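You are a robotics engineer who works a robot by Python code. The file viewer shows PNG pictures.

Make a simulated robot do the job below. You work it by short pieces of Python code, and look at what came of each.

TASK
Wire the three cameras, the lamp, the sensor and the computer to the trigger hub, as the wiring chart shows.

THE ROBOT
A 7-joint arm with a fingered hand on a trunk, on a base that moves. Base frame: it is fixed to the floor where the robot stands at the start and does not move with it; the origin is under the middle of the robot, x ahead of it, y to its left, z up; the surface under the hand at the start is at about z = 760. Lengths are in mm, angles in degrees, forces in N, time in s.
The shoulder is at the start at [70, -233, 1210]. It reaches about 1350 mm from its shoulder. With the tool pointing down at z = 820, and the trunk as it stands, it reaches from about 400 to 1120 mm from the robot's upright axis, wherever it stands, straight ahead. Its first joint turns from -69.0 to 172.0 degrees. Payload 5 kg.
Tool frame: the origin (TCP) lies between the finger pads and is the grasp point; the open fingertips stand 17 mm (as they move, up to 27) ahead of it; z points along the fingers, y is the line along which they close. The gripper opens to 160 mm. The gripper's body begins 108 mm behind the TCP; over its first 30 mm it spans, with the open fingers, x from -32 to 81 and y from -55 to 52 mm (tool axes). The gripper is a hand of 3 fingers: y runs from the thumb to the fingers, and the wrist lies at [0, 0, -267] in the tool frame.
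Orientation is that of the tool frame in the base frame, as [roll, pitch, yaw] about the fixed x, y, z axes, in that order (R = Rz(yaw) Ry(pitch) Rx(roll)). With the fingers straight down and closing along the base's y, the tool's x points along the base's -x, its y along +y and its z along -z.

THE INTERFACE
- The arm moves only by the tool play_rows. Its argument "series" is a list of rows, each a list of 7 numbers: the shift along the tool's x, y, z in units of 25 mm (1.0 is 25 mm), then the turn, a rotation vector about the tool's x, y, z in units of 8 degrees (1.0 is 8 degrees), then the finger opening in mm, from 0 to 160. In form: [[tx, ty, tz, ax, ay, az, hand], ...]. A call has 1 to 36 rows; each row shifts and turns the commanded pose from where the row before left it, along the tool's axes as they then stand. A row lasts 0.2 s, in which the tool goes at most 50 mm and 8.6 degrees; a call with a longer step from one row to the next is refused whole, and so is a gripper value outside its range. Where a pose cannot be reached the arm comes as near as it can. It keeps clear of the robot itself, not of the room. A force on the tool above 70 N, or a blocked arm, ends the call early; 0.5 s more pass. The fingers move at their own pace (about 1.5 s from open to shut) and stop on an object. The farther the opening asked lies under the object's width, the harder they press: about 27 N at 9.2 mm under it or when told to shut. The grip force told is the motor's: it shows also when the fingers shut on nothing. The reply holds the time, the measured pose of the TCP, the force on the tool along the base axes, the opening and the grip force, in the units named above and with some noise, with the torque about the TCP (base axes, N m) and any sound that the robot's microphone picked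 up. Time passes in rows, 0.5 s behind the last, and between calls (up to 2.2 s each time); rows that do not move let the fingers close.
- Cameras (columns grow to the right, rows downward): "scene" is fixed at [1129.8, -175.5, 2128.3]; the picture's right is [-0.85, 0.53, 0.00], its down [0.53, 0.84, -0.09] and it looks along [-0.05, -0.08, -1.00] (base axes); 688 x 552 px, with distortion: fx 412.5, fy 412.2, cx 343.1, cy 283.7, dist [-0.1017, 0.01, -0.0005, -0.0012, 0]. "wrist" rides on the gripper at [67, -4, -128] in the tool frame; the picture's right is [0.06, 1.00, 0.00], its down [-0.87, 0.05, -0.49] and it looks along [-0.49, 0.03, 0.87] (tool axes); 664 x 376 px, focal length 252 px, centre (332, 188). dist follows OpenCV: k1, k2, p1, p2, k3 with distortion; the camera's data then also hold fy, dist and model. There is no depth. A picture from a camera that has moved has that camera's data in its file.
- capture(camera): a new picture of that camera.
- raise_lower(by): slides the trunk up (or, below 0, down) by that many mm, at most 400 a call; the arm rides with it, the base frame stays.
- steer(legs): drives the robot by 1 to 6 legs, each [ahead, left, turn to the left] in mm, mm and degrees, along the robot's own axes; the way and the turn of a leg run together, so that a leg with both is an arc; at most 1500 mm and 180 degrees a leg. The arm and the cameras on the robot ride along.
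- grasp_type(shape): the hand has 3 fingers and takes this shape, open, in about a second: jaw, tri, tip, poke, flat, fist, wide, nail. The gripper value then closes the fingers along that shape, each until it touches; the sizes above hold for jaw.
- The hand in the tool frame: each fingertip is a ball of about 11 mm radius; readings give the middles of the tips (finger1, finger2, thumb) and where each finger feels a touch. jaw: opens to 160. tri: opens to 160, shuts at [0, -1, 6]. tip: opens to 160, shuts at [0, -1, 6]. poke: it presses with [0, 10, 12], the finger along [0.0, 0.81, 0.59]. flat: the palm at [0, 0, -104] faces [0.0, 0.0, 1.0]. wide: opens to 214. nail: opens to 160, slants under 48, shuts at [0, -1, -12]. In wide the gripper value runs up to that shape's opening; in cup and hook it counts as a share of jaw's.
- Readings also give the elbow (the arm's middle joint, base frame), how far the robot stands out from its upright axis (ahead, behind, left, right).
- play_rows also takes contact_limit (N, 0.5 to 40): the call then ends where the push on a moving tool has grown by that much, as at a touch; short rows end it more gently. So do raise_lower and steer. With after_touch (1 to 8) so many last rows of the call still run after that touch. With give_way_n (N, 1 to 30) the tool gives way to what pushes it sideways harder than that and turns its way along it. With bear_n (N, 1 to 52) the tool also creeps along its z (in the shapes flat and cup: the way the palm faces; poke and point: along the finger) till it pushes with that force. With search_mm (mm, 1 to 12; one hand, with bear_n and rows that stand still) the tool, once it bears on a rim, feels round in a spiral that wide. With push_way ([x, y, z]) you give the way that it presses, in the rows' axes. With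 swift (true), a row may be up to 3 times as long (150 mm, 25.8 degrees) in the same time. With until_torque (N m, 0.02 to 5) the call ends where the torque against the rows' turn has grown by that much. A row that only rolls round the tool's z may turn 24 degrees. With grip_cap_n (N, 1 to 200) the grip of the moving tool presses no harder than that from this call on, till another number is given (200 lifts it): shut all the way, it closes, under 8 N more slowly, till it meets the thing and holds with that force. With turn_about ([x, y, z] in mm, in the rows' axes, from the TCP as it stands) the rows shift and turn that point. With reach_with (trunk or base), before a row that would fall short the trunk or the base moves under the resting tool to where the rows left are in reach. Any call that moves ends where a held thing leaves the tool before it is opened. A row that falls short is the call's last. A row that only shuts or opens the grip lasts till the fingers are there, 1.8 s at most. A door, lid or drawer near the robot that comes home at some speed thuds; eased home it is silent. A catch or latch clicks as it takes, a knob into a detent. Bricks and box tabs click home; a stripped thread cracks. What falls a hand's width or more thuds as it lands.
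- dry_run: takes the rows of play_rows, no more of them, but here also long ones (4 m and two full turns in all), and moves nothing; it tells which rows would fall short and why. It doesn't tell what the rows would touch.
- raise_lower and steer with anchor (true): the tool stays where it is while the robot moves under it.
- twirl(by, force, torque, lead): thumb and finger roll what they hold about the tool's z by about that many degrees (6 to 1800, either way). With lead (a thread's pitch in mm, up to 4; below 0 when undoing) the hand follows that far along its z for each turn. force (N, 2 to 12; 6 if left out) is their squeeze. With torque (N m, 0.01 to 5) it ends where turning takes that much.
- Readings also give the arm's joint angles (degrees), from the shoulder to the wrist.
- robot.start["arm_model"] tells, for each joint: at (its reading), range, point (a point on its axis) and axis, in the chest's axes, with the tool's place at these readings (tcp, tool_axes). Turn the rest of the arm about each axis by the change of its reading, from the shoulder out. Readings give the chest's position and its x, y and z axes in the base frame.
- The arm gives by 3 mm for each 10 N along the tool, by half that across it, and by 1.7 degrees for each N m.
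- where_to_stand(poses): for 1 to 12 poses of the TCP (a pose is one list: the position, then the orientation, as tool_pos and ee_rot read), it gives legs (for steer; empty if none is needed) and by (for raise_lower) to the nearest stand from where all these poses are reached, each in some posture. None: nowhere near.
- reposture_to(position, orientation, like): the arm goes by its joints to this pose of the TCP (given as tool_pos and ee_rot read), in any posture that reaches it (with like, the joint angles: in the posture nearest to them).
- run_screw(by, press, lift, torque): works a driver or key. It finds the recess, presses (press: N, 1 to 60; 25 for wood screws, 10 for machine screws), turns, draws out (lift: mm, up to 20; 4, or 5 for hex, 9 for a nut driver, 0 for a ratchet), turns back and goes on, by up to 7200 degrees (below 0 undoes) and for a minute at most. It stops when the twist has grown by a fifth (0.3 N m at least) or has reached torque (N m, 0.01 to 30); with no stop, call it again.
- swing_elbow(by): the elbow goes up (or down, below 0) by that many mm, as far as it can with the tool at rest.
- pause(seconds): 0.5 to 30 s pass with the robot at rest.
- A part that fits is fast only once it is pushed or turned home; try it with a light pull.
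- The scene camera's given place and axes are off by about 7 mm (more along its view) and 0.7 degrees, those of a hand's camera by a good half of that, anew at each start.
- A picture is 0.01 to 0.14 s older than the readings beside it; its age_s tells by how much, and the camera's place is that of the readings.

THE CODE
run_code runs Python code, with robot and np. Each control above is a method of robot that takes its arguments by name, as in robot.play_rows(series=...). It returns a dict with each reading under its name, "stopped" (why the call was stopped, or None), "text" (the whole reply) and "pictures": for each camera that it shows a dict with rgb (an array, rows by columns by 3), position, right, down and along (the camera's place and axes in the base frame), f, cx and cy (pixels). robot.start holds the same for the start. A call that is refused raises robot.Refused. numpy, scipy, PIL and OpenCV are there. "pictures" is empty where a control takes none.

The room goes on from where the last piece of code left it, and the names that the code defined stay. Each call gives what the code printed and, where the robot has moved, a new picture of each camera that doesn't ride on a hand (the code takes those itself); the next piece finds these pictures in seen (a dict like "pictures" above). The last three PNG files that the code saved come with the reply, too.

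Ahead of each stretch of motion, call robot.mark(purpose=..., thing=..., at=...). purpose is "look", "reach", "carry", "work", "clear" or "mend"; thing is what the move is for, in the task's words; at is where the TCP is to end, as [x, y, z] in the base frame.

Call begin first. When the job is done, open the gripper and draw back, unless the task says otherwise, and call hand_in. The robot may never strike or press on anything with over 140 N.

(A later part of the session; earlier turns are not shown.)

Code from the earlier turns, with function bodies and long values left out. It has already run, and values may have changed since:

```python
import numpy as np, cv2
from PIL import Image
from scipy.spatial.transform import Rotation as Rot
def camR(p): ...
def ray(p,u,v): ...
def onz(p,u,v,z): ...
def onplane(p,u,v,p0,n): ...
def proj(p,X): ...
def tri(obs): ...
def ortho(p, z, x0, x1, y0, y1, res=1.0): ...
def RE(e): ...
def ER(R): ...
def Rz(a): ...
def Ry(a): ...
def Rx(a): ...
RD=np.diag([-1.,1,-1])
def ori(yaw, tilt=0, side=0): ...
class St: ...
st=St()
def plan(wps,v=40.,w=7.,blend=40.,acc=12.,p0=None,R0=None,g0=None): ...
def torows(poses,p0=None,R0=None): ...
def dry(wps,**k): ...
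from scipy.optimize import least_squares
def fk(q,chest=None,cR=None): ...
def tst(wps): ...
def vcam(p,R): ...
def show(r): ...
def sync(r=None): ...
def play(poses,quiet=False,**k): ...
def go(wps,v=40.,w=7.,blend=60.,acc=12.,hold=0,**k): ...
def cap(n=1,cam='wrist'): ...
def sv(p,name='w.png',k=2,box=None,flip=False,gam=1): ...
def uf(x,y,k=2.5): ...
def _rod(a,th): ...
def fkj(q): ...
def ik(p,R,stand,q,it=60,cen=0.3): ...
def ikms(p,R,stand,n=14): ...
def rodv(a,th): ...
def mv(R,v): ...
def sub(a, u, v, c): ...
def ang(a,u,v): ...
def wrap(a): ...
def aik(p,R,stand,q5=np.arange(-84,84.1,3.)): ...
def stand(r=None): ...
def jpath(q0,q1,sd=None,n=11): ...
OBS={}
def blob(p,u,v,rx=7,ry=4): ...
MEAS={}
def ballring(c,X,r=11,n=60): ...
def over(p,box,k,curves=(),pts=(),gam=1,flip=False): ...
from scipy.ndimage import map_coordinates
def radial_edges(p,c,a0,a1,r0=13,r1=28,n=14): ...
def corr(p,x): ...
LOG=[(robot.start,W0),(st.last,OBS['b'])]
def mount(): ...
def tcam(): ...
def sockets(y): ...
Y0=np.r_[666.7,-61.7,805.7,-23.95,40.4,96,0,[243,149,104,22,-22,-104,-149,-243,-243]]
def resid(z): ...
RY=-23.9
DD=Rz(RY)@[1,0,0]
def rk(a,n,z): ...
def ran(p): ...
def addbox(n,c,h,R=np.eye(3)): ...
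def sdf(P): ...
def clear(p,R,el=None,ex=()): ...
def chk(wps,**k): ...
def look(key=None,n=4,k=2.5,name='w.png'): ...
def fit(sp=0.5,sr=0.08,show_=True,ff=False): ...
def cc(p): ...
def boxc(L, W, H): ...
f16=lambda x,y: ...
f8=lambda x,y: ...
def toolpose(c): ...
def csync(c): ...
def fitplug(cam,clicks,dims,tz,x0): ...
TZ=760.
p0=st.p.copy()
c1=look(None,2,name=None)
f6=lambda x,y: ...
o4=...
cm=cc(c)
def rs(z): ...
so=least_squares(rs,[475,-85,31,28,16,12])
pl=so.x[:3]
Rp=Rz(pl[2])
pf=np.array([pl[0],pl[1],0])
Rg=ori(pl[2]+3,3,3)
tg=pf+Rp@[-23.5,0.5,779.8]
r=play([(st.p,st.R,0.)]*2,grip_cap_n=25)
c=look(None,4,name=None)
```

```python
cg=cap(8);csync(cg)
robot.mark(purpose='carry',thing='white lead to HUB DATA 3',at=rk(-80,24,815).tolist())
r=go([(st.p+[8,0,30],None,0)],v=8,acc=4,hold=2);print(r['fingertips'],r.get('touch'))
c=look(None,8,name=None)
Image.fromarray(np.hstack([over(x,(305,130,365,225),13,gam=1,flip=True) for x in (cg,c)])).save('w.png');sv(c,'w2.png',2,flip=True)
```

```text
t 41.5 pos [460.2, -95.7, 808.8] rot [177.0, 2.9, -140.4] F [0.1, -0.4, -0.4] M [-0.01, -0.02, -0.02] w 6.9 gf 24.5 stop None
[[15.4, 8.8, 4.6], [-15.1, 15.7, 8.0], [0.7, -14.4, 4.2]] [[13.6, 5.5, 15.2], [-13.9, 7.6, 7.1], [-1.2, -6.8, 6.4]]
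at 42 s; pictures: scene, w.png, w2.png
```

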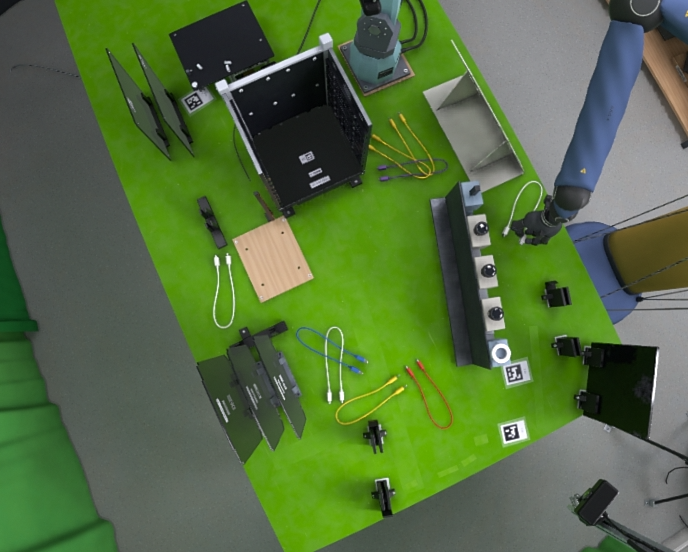

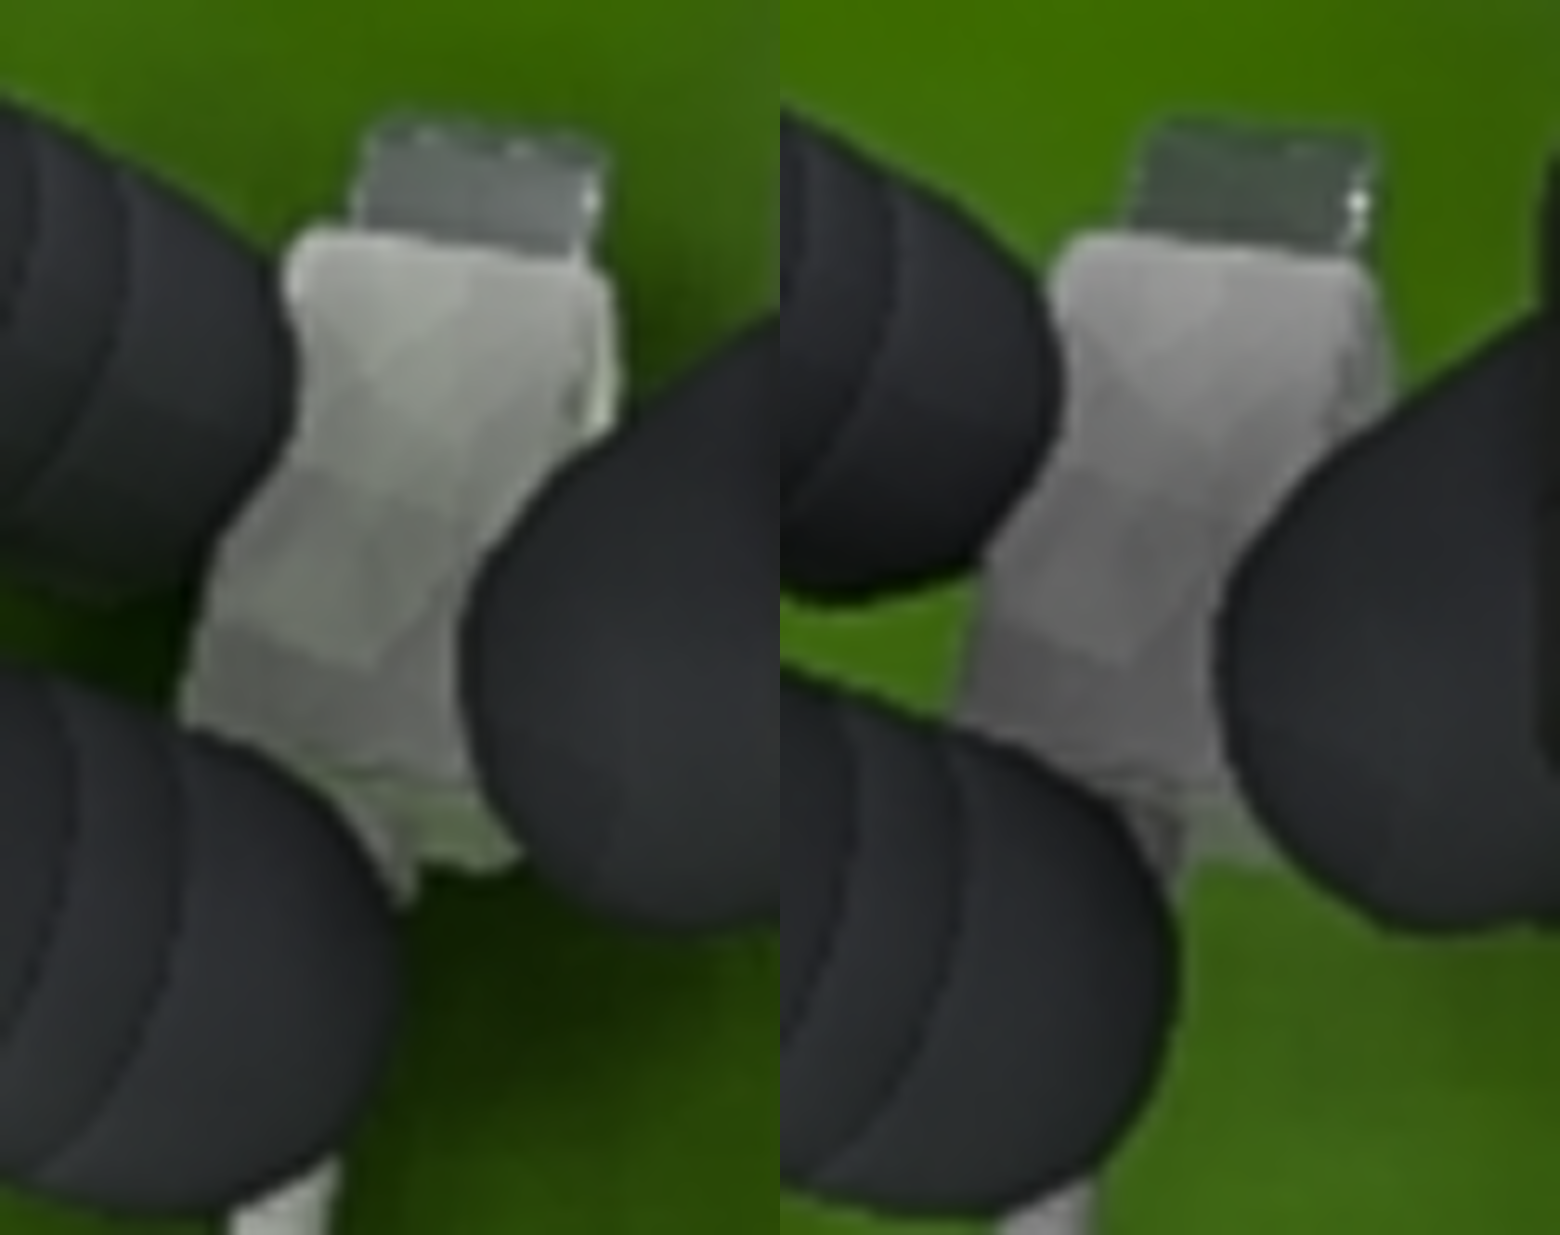

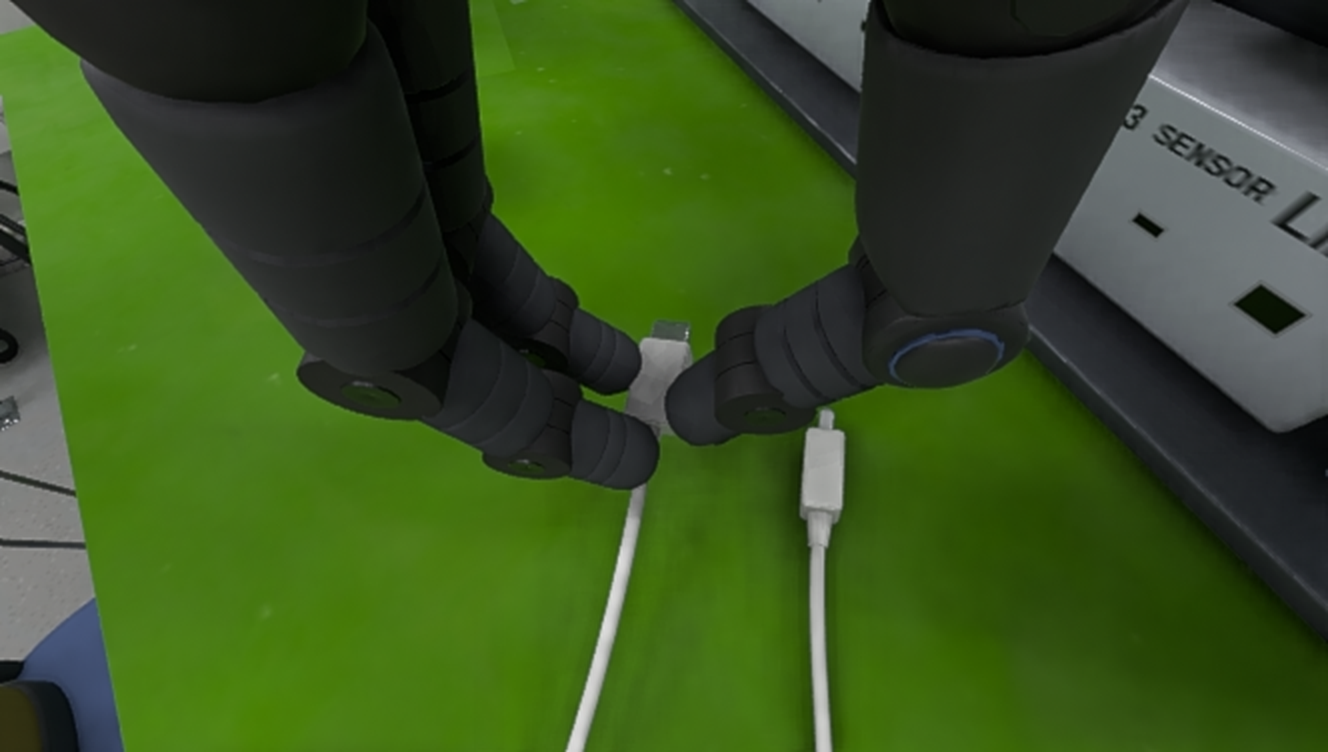

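```python
from scipy.spatial import ConvexHull
def pbox(x0,x1,W,H,r): return (np.array([[x,y,z] for x in(x0+r,x1-r) for y in(-W/2+r,W/2-r) for z in(-H/2+r,H/2-r)]),r)
def pcyl(x0,x1,d0,d1,r,n=20):
    t=np.arange(n)*2*np.pi/n
    return (np.vstack([np.c_[np.full(n,x),(d/2-r)*np.cos(t),(d/2-r)*np.sin(t)] for x,d in((x0+r,d0),(x1-r,d1))]),r)
def mbox(L,W,H,bl,bw,bh,rr=1.5): return [pbox(-L,0,W,H,rr),pbox(-3,bl,bw,bh,0.6),pcyl(-L-10,-L+1,6,8,0.2)]
def mcyl(L,D,bl,bd,rr=1.5): return [pcyl(-L,0,D,D,rr),pcyl(-3,bl,bd,bd,0.6),pcyl(-L-10,-L+1,6,8,0.2)]
def pR(e): return Rz(e[0])@Ry(e[1])@Rx(e[2])   # yaw, pitch (nose down +), roll
def hulls(cam,model,t,R):
    out=[];Rc=camR(cam)
    for P,r in model:
        X=P@R.T+t;uv=proj(cam,X);dep=((X-cam['position'])@Rc[:,2]).mean();h=ConvexHull(uv);out.append((uv[h.vertices],r*cam['f']/dep,h.equations))
    return out
def hdist(h,pts): return (pts@h[2][:,:2].T+h[2][:,2]).max(1)-h[1]
def outline(h):
    V,r,_=h;t=np.linspace(0,2*np.pi,24,endpoint=False);Q=(V[:,None]+r*np.c_[np.cos(t),np.sin(t)]).reshape(-1,2);Q=Q[ConvexHull(Q).vertices];return np.vstack([Q,Q[:1]])
def sdist(h,pts):
    O=outline(h);e=O[1:]-O[:-1];L=np.linalg.norm(e,axis=1);k=L>1e-6;n=np.c_[e[k,1],-e[k,0]]/L[k,None]
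    return (pts@n.T-(O[:-1][k]*n).sum(1)).max(1)
def isgreen(c): return (c[...,1]>c[...,2]*2.0+12)&(c[...,1]>c[...,0]*1.15)
def edgepts(img,hs,chan,rng_=2.5,parts=(0,1,2),bgf=isgreen,step=1.0):
    im=img.astype(float);pts=[]
    for i in parts:
        O=outline(hs[i]);s_=np.r_[0,np.cumsum(np.linalg.norm(np.diff(O,axis=0),axis=1))]
        ss=np.arange(0,s_[-1],step);f=lambda s:np.c_[np.interp(s%s_[-1],s_,O[:,0]),np.interp(s%s_[-1],s_,O[:,1])]
        P=f(ss);T=f(ss+1.2)-f(ss-1.2);Ln=np.linalg.norm(T,axis=1);N=np.c_[T[:,1],-T[:,0]]/Ln[:,None]
        ok=Ln>2.3
        for j in range(len(hs)):
            if j!=i: ok&=hdist(hs[j],P)>1.2
        if i==2: ok&=np.abs(N@(hs[0][0].mean(0)-hs[2][0].mean(0)))<0.5*np.linalg.norm(hs[0][0].mean(0)-hs[2][0].mean(0))
        ds=np.arange(-rng_-2,rng_+2.01,0.1)
        for p_,n_ in zip(P[ok],N[ok]):
            Q=p_+ds[:,None]*n_;C=np.stack([map_coordinates(im[...,k],[Q[:,1],Q[:,0]],order=1,mode='nearest') for k in range(3)],1)
            v=C@np.array(chan[min(i,len(chan)-1)],float);g=-(v[10:]-v[:-10]);dd=ds[5:-5];m=np.abs(dd)<=rng_
            k=np.where(m)[0][g[m].argmax()]
            if g[k]<10 or not bgf(C[min(k+5+17,len(C)-1)]) or isgreen(C[max(k+5-15,0)]) or C[max(k+5-15,0)].max()<52: continue
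            w=np.clip(g[max(k-8,0):k+9]-0.5*g[k],0,None);pts.append((i,*(p_+n_*(w*dd[max(k-8,0):k+9]).sum()/w.sum())))
    return np.array(pts).reshape(-1,3)
def eres(hs,pts):
    out=np.zeros(len(pts))
    for i in range(len(hs)):
        m=pts[:,0]==i
        if m.any(): out[m]=sdist(hs[i],pts[m,1:])
    return out
def fitedges(views,x0,build,chan,prior=None,rngs=(3,2,1.5),parts=(0,1)):
    x=np.array(x0,float)
    for rg in rngs:
        hh=build(x);P=[edgepts(v['rgb'],h,chan,rg,parts) for v,h in zip(views,hh)]
        f=lambda x:np.concatenate([eres(h,p)/0.3 for h,p in zip(build(x),P)]+([prior(x)] if prior else []))
        so=least_squares(f,x,loss='soft_l1',diff_step=None,x_scale=1.0);x=so.x
    n=sum(len(p) for p in P);sd=np.sqrt(np.diag(np.linalg.pinv(so.jac.T@so.jac)))
    return x,sd,P,np.median(np.abs(so.fun[:n]))*.3
def showfit(v,hs,P=None,k=10,m=10,gam=.9):
    A=np.vstack([h[0] for h in hs]);c0=A.mean(0).round().astype(int);box=(c0[0]-28,c0[1]-45,c0[0]+28,c0[1]+45)
    box=tuple(int(x) for x in(np.clip(box[0],0,664-56),np.clip(box[1],0,376-90)));box=box+(box[0]+56,box[1]+90)
    im=over(v,box,k,[outline(h) for h in hs],gam=gam)
    if P is not None:
        for _,u,w in P: cv2.circle(im,(int((u-box[0]+.5)*k),int((w-box[1]+.5)*k)),2,(0,255,255),-1)
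    return im[::-1,::-1]
cflat=LOG[-3][1];print(len(LOG),toolpose(cflat)[0])
vs=[cc(OBS['c']),cc(OBS['d']),cc(cflat)]
def build(x):
    m=mbox(*x[:6]);tz=x[6];o=[]
    for v,(a,b,yw),roll in zip(vs,(x[7:10],x[10:13],x[13:16]),(90,90,0)):
        o.append(hulls(v,m,np.array([a,b,tz+(x[1] if roll else x[2])/2]),pR([yw,0,roll])))
    return o
x,sd,P,e=fitedges(vs,[28,15.5,12,9,12,4.5,760,482,-101.5,31,484,-102,31,472,-82.5,34],build,[(0,0,1)],prior=lambda x:[(x[6]-760)/.1]);print(x,sd,e)
Image.fromarray(np.hstack([showfit(v,h,p) for v,h,p in zip(vs,build(x),P)])).save('w.png')
```

```text
10 [450.19 -92.29 781.58]
[  26.94   17.42   12.18    9.36   11.88    4.32  760.    479.91 -103.15   30.87  483.   -102.96   30.58  470.31  -83.13   37.36] [0.18 0.06 0.05 0.17 0.14 0.13 0.1  0.18 0.12 0.19 0.14 0.1  0.16 0.13 0.1  0.15] 0.19230964641809578
at 42 s; pictures: w.png
```

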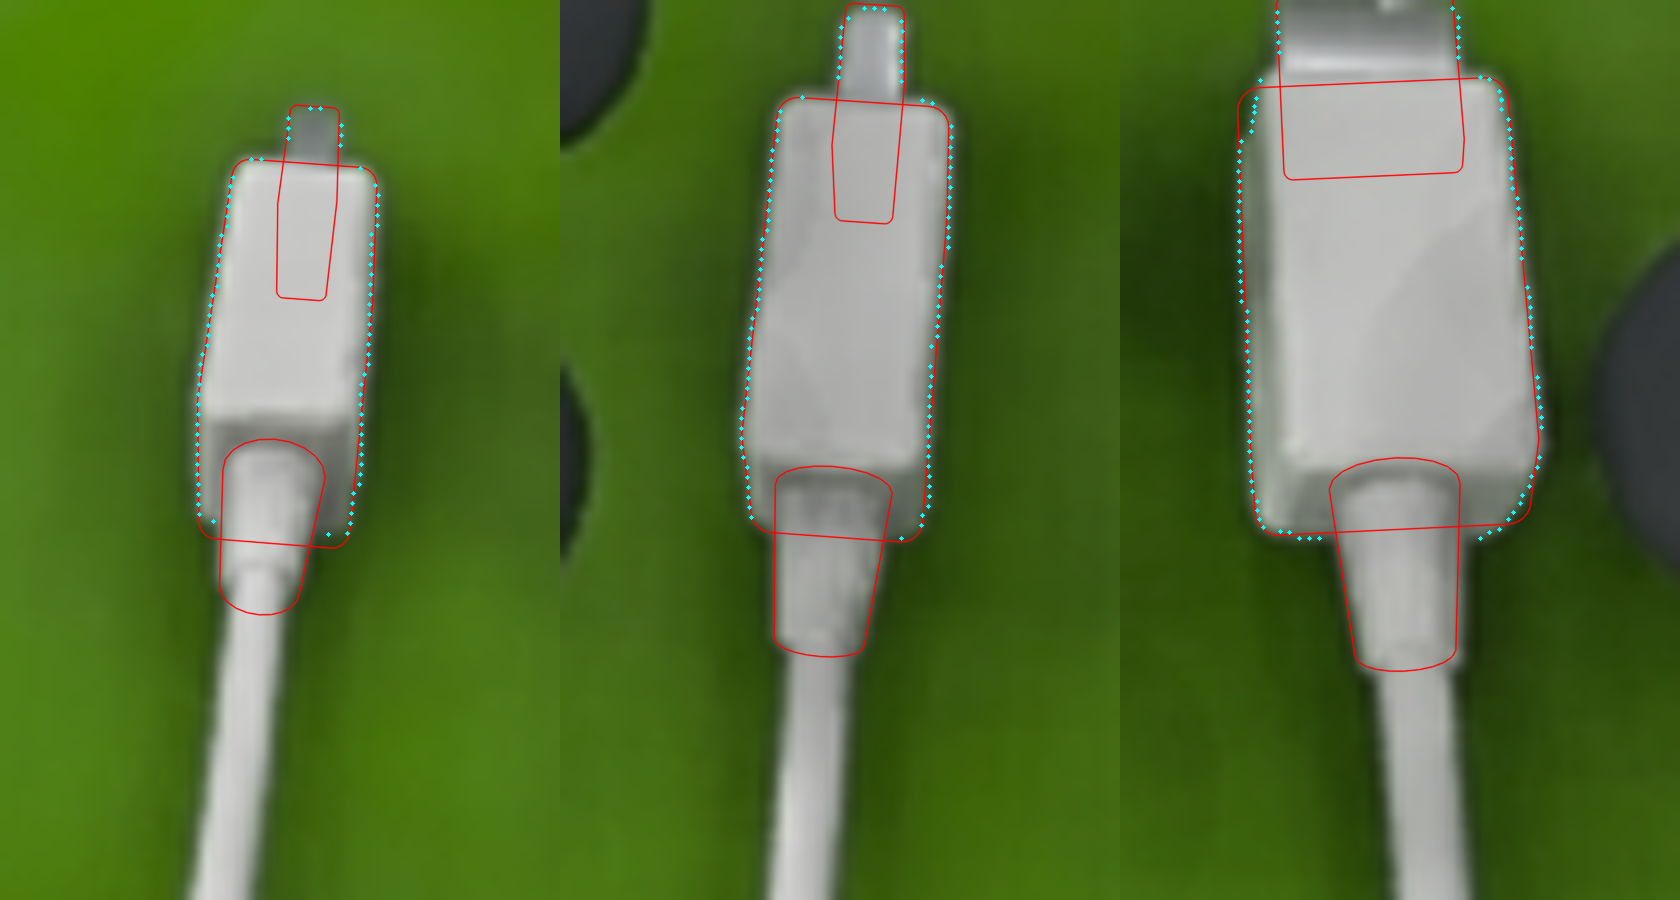

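```python
vs=[cc(OBS['c']),cc(OBS['d']),cc(OBS['e']),cc(cflat)]
def build(x):
    m=mbox(*x[:6]);tz=x[6];o=[]
    for i,v in enumerate(vs):
        a,b,yw,pt,roll=x[7+5*i:12+5*i];rr=np.radians(roll);h=abs(np.sin(rr))*(x[1]/2-1.5)+abs(np.cos(rr))*(x[2]/2-1.5)+1.5
        o.append(hulls(v,m,np.array([a,b,tz+h]),pR([yw,pt,roll])))
    return o
pr=lambda x:[(x[6]-760)/5,x[10]/.5,x[15]/.5,x[20]/.5,x[25]/.5,(x[11]-90)/2,(x[16]-90)/2,(x[21]-90)/8,x[26]/10,((x[7]-x[12])*.86+(x[8]-x[13])*.51)/.4,(x[4]-12)/.1]
x,sd,P,e=fitedges(vs,[27.5,16,12,9,12,4.5,760,480,-103,31,0,90,483,-103,31,0,90,482,-100.5,31,0,88,470.5,-83,36,0,5],build,[(0,0,1)],prior=pr);print(x[:7],sd[:7],e);print(x[7:].reshape(-1,5))
Image.fromarray(np.hstack([showfit(v,h,p,k=7) for v,h,p in zip(vs,build(x),P)])).save('w.png')
DW=x[:6].copy();tzc=x[6]
vg=cc(cg);vl=cc(c)
b2=lambda x:[hulls(vg,mbox(*DW),x[:3],pR(x[3:]))]
x0=[471,-82,tzc+6,30,0,0]
x,sd,P,e=fitedges([vg],x0,b2,[(0,0,1)],prior=lambda x:[(x[2]-tzc-DW[2]/2)/1,x[4]/3,x[5]/8],rngs=(4,3,2,1.5));print(x,sd,e)
Image.fromarray(showfit(vg,b2(x)[0],P[0],k=12).copy()).save('w2.png')
pT,RT=toolpose(cg);print('in hand',RT.T@(x[:3]-pT))
```

```text
[ 28.54  16.42  12.74   8.92  12.     4.63 755.74] [0.3  0.2  0.13 0.17 0.09 0.13 1.51] 0.16317462993146137
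[[ 484.27 -100.07   31.08    0.32   90.36]
 [ 485.45 -101.15   30.78    0.21   90.66]
 [ 484.49 -100.33   30.7     0.14   82.64]
 [ 472.22  -81.7    37.79   -0.28   11.37]]
[473.97 -82.26 766.66  32.29  -7.42  -1.95] [0.32 0.31 0.62 0.4  1.19 0.95] 0.17448058114399603
in hand [-23.47  -3.7   14.05]
at 42 s; pictures: w.png, w2.png
```

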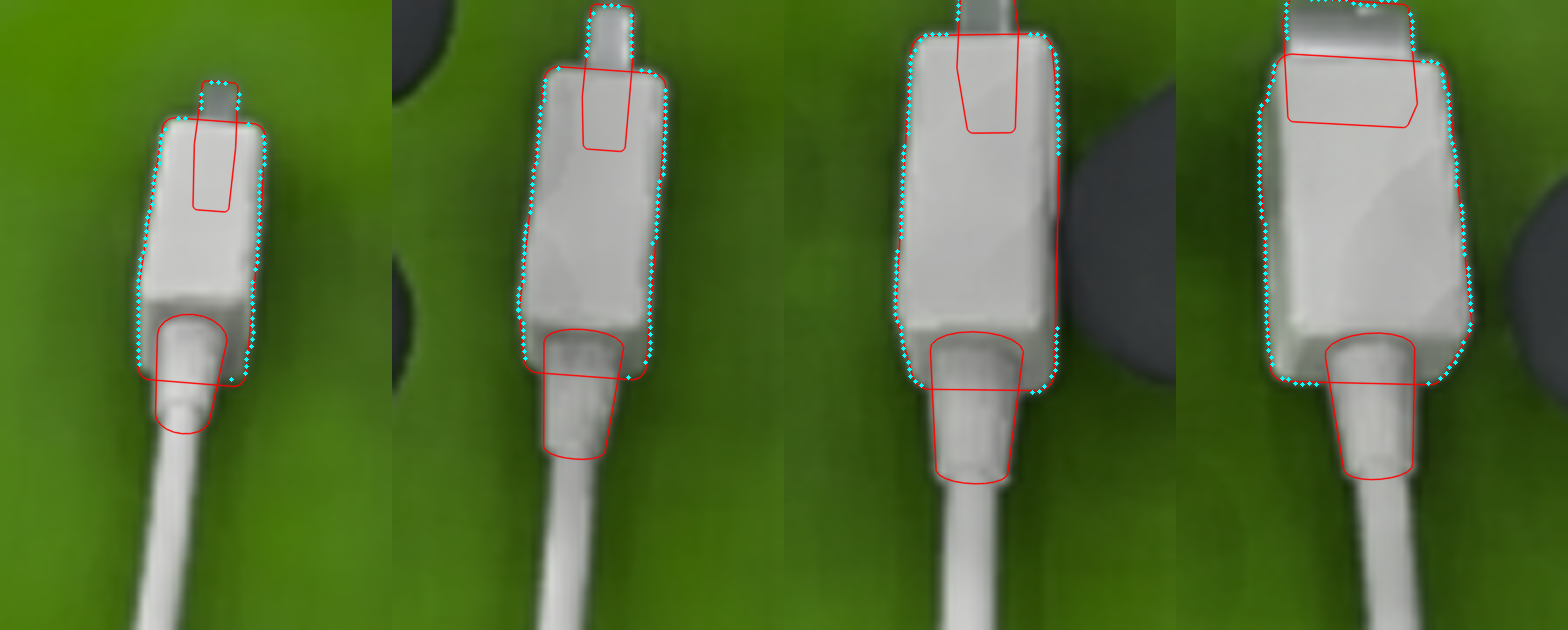

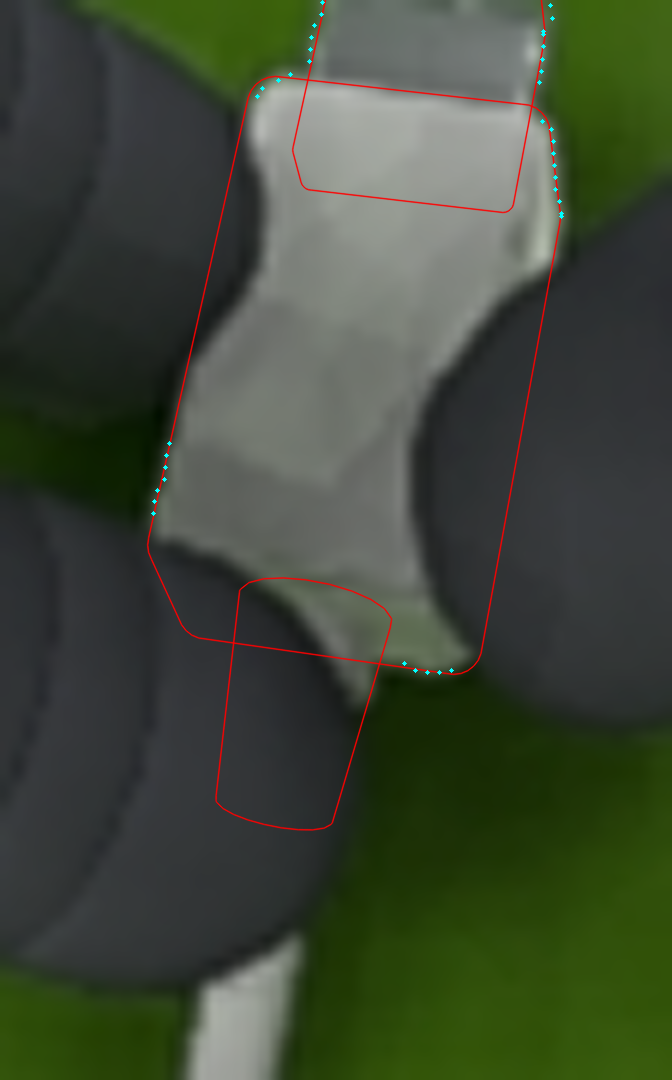

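```python
RPT=RT.T@pR(x[3:]);PPT=RT.T@(x[:3]-pT)   # plug in tool
SK=sockets(np.r_[664.2,-64.8,807.5,-23.9,40,95,0,240.3,147.1,103.1,22.1,-22,-103,-147.1,-240.1,-240])
def hand_for(tip,pitch=0,roll=0,yaw=None,bl=9):
    Rpl=pR([RY if yaw is None else yaw,pitch,roll]);R=Rpl@RPT.T
    return np.array(tip)-Rpl@[bl,0,0]-R@PPT,R
def tys(R):
    M=R@RD;e=Rot.from_matrix(M).as_euler('ZYX',degrees=True);return np.array([e[0],-e[1],e[2]])
csync(c)
ph,Rh=hand_for(SK['H_D3']-DD*16,pitch=-5);print(ph,tys(Rh))
wps=[(ph-DD*40+[0,0,3],Rh,0),(ph,Rh,0)]
chk(wps,v=25,w=6)
r=go(wps,v=25,w=6,acc=7,blend=40,hold=2);print(r['joint angles'],r['elbow'])
```

```text
[ 586.97 -118.79  820.74] [-16.57   0.74   5.27]
13 clear (3, 'rack') | every row is in reach
time_s: 45.2
tool_pos: [587.6, -117.3, 822.2]
ee_rot: [174.5, 0.7, 163.8]
wrist_force: [-0.3, 0.6, -0.3]
mean force: [-0.24, -0.07, 0.23]
moment: [0.02, -0.03, -0.01]
width: 0.1
finger_force: 18.5
shape: tip
fingertips: [[15.1, 6.3, 6.1], [-15.3, 5.7, 5.8], [-0.5, -9.2, 5.3]]
joint angles: [74.0, 44.6, -109.2, 90.4, -54.6, -9.0, 49.9]
elbow: [277.6, -369.2, 1401.8]
joints allow a turn about the tool's z of: [130.0, -230.0]
trunk travel left (down, up): [-922.0, 18.0]
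robot x, y, heading: [-85.4, 308.6, -10.0]
stands out: [808.0, 280.0, 280.0, 705.0]
chest position: [-78.5, 300.6, 1531.0]
chest axes: [[0.9847, -0.174, -0.0046], [0.174, 0.9847, 0.0046], [0.0037, -0.0053, 1.0]]
stopped in row 16: the held thing left the tool; the commanded pose is now the measured one
[74.0, 44.6, -109.2, 90.4, -54.6, -9.0, 49.9] [277.6, -369.2, 1401.8]
at 46 s; pictures: scene
```

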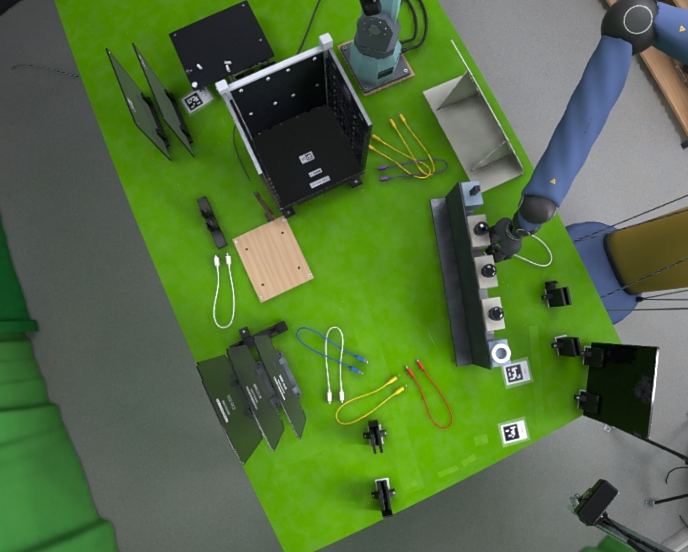

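```python
c=look('f',8);print(toolpose(c)[0],st.p);sv(c,'w2.png',10,(280,130,400,240),flip=True)
```

```text
[ 587.85 -117.44  820.7 ] [ 587.6 -117.3  822.2]
at 51 s; pictures: w.png, w2.png
```

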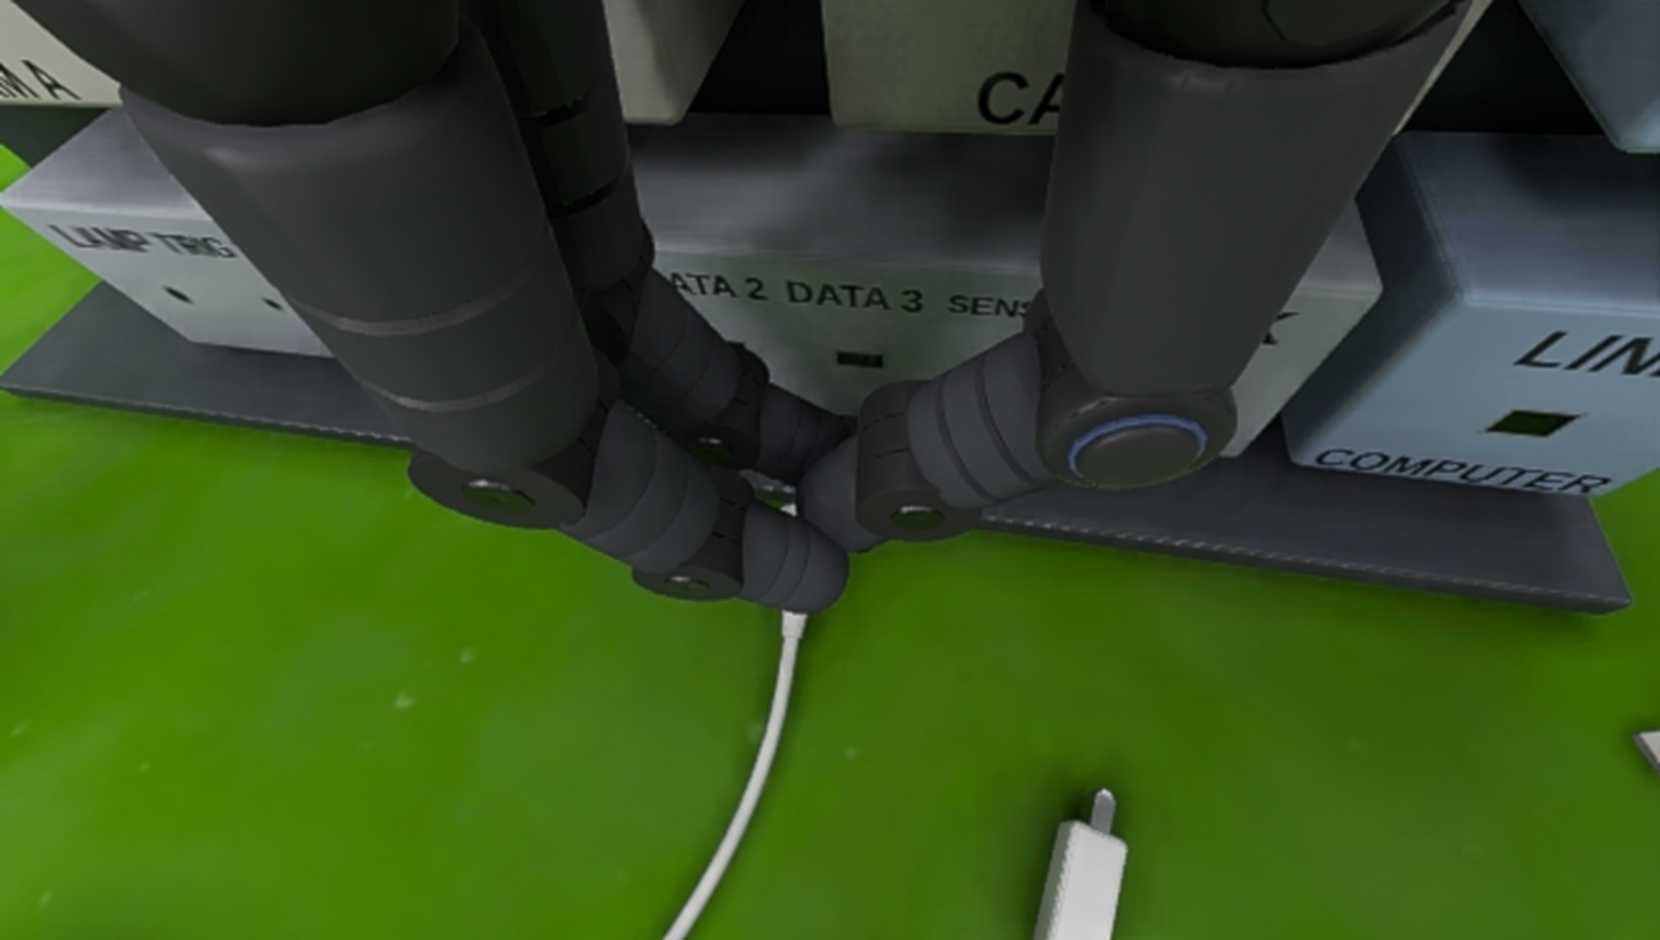

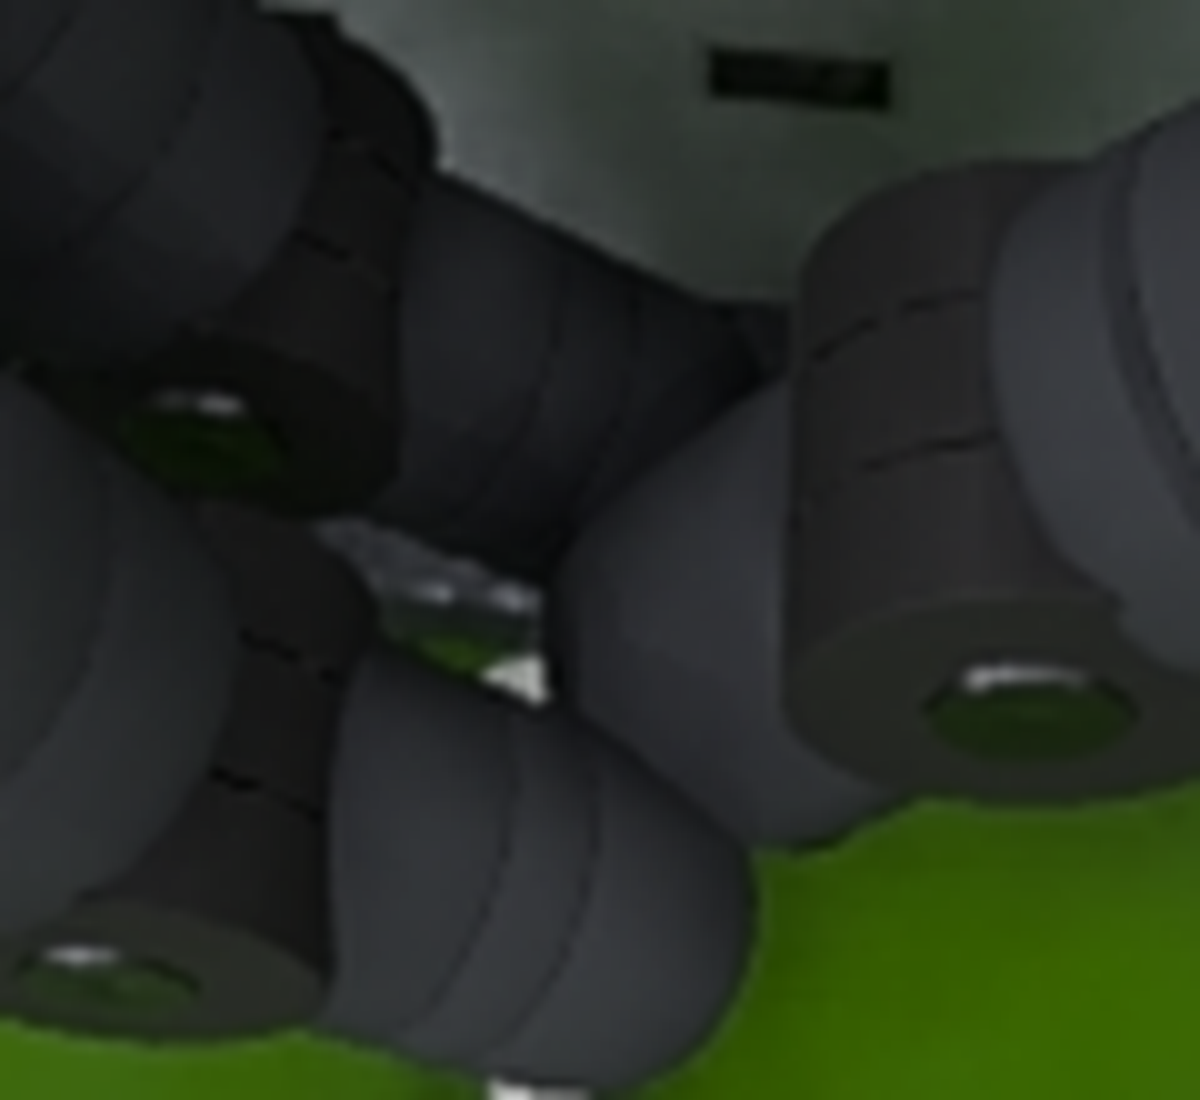

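```python
for n,g in {'H_LAMP':(177,295),'H_T1':(271,303),'H_D3':(860,359),'PC':(1536,424)}.items():
    rx,ry={'PC':(26,9),'H_D3':(14,6)}.get(n,(8,5) if n=='H_LAMP' else (5,4));MEAS['f',n]=blob(OBS['f'],*uf(*g),rx=rx,ry=ry)
Z=fit()
csync(c)
robot.mark(purpose='mend',thing='white lead, first plug',at=rk(-70,100,830).tolist())
wps=[(rk(-70,100,830),ori(RY,35),40)]
chk(wps,v=20,w=6)
r=go(wps,v=20,w=6,acc=7,hold=1)
r=robot.grasp_type(shape='jaw');st.last=r;st.g=160.
r=play([(st.p,st.R,24.)]*2);print(r['fingertips'],r['joint angles'],r['elbow'])
c=look('g',6)
```

```text
[-0.66  0.9   1.61  0.07 -0.36 -0.  ] [ 664.64  -64.55  809.04  -24.2    40.05   95.19    0.09  240.39  147.24  103.16   22.14  -21.95 -102.98 -147.16 -240.22 -240.15] df 2.1986961456279696e-05
  sd [0.91 1.   1.09 0.09 0.12 0.1  0.96 0.9  1.1  0.16 0.12 0.3  0.16] rms px 0.2749195272576845
[[ 0.06 -0.44 -0.13  0.05 -0.    0.01]
 [-0.01  1.46  0.02 -0.05  0.02 -0.06]
 [-0.1  -0.18  0.08 -0.01  0.02  0.12]
 [ 0.03  0.05  0.07  0.01 -0.05 -0.04]]
7 clear (15, 'rack') | every row is in reach
t 54.6 pos [547.8, -86.8, 830.3] rot [-179.8, 34.8, 156.3] F [-0.6, -0.2, 0.3] M [0.01, -0.01, 0.02] w 39.9 gf 0.0 stop None
t 58.4 pos [547.6, -86.8, 830.2] rot [-179.8, 34.8, 156.3] F [-0.7, 0.4, 0.7] M [0.0, -0.02, 0.01] w 22.9 gf 0.0 stop None
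[[14.6, 21.2, 7.0], [-15.1, 21.4, 7.0], [0.6, -24.5, 5.5]] [67.6, 47.5, -114.3, 110.8, -34.7, -60.0, 56.6] [239.7, -383.3, 1365.8]
at 58 s; pictures: scene, w.png
```

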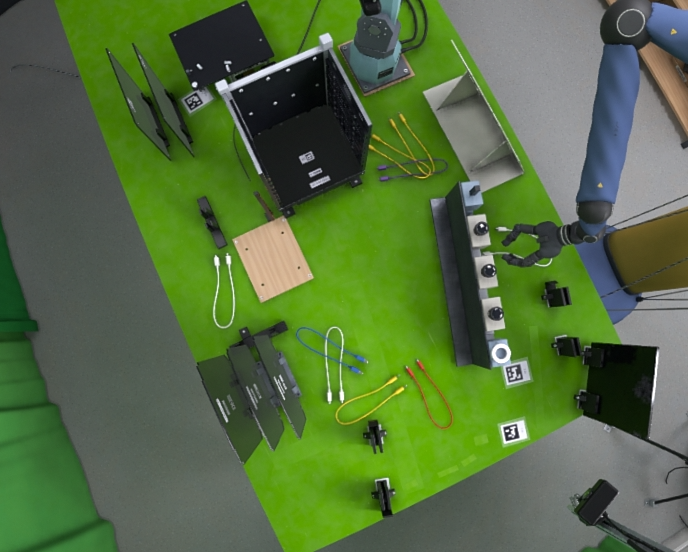

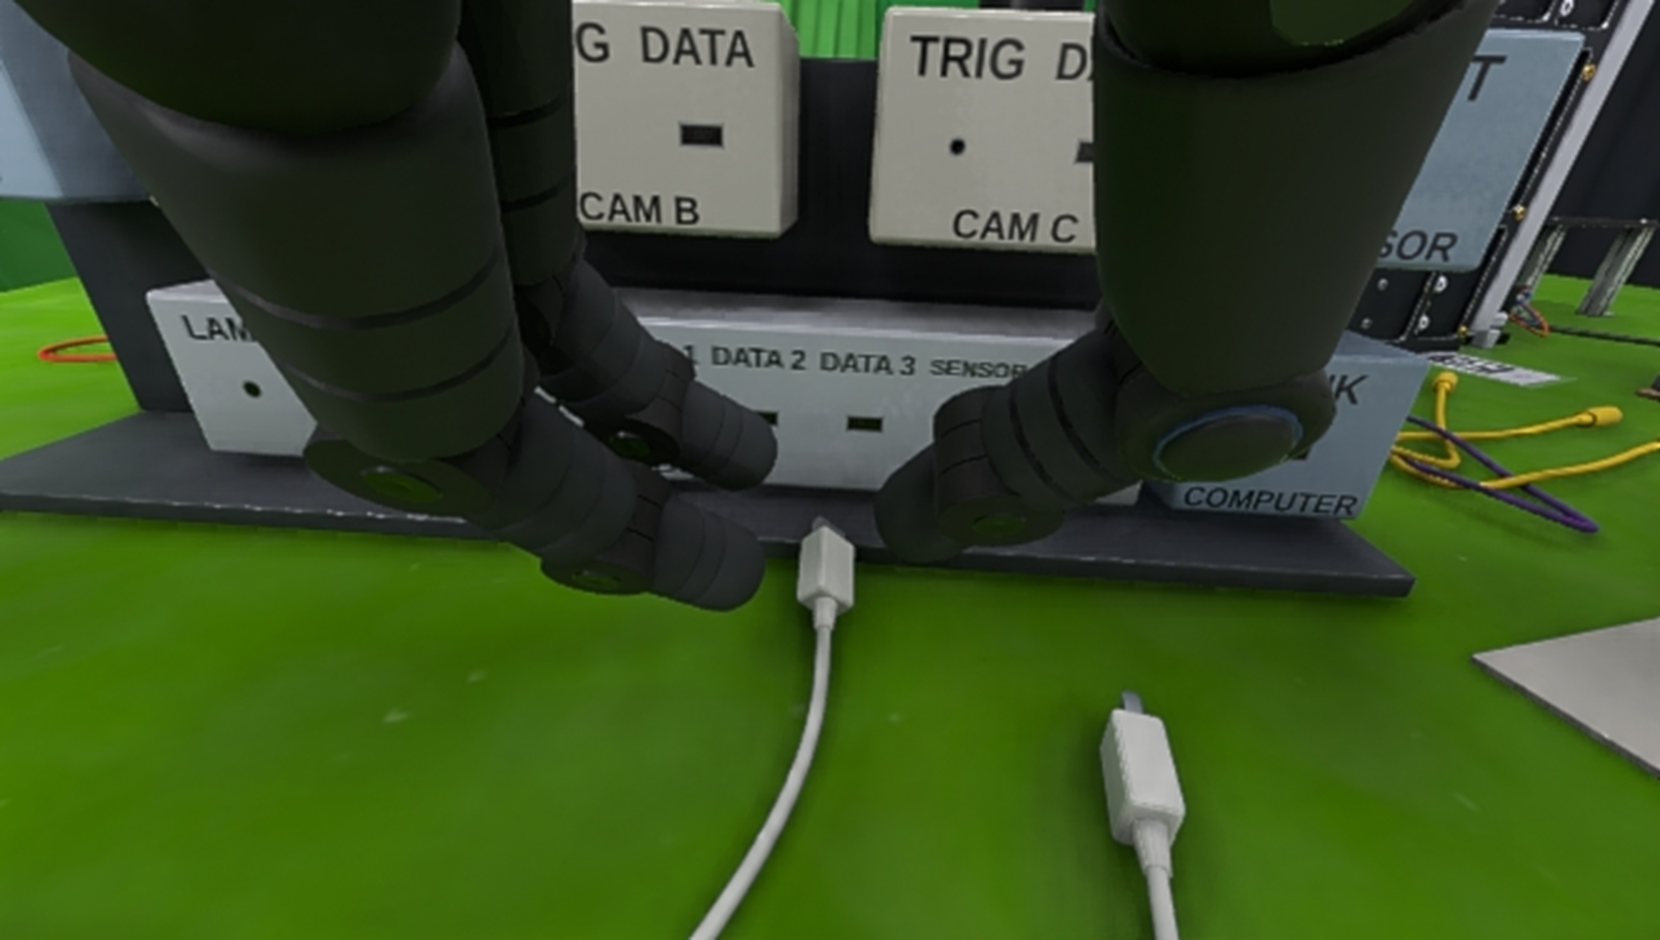

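```python
c=cap(10);OBS['g']=c
for n,g in {'H_LAMP':(252,389),'H_D3':(865,423),'B_DATA':(701,135),'C_TRIG':(958,146)}.items():
    rx,ry=(13,7) if 'D' in n else (6,6);MEAS['g',n]=blob(c,*uf(*g),rx=rx,ry=ry)
def report(Z):
    keys=sorted({k for k,n in MEAS});S=sockets(Z[6:6+len(Y0)]);pv=Z[6+len(Y0):-1].reshape(-1,6)
    for i,k in enumerate(keys):
        cm=corr(OBS[k],Z[:6]+pv[i]);print(k,{n:(proj(cm,S[n])[0]-uv).round(1).tolist() for (kk,n),uv in MEAS.items() if kk==k and np.abs(proj(cm,S[n])[0]-uv).max()>0.2})
Z=fit();report(Z)
Image.fromarray(np.vstack([over(OBS['f'],(10,185,110,230),8,pts=[MEAS['f','PC']],gam=.7),over(OBS['f'],(530,235,630,280),8,pts=[MEAS['f','H_LAMP'],MEAS['f','H_T1']],gam=.7)])).save('w2.png')
sv(c,'w.png',14,(300,105,370,215),flip=True,gam=.8)
```

```text
[-0.74  0.52  1.42  0.07 -0.34 -0.01] [ 663.97  -64.68  809.35  -24.17   39.99   95.06    0.07  240.08  147.06  103.06   22.15  -21.87 -102.8  -146.94 -239.92 -239.85] df 6.003707090546797e-05
  sd [0.87 0.96 0.97 0.08 0.12 0.09 0.9  0.85 1.04 0.15 0.11 0.27 0.16] rms px 0.2671580334210612
[[-0.04 -0.32 -0.13  0.04 -0.01  0.  ]
 [-0.26  1.8   0.05 -0.06 -0.   -0.06]
 [ 0.02  0.06  0.03 -0.03  0.02  0.1 ]
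 [-0.08  0.14 -0.07  0.   -0.06 -0.04]
 [ 0.4  -0.62  0.16  0.05  0.04  0.02]]
a {}
b {}
c {}
f {'H_LAMP': [-0.2, 0.1], 'H_T1': [2.3, -1.6], 'H_D3': [-0.0, 0.2]}
g {}
at 58 s; pictures: w2.png, w.png
```

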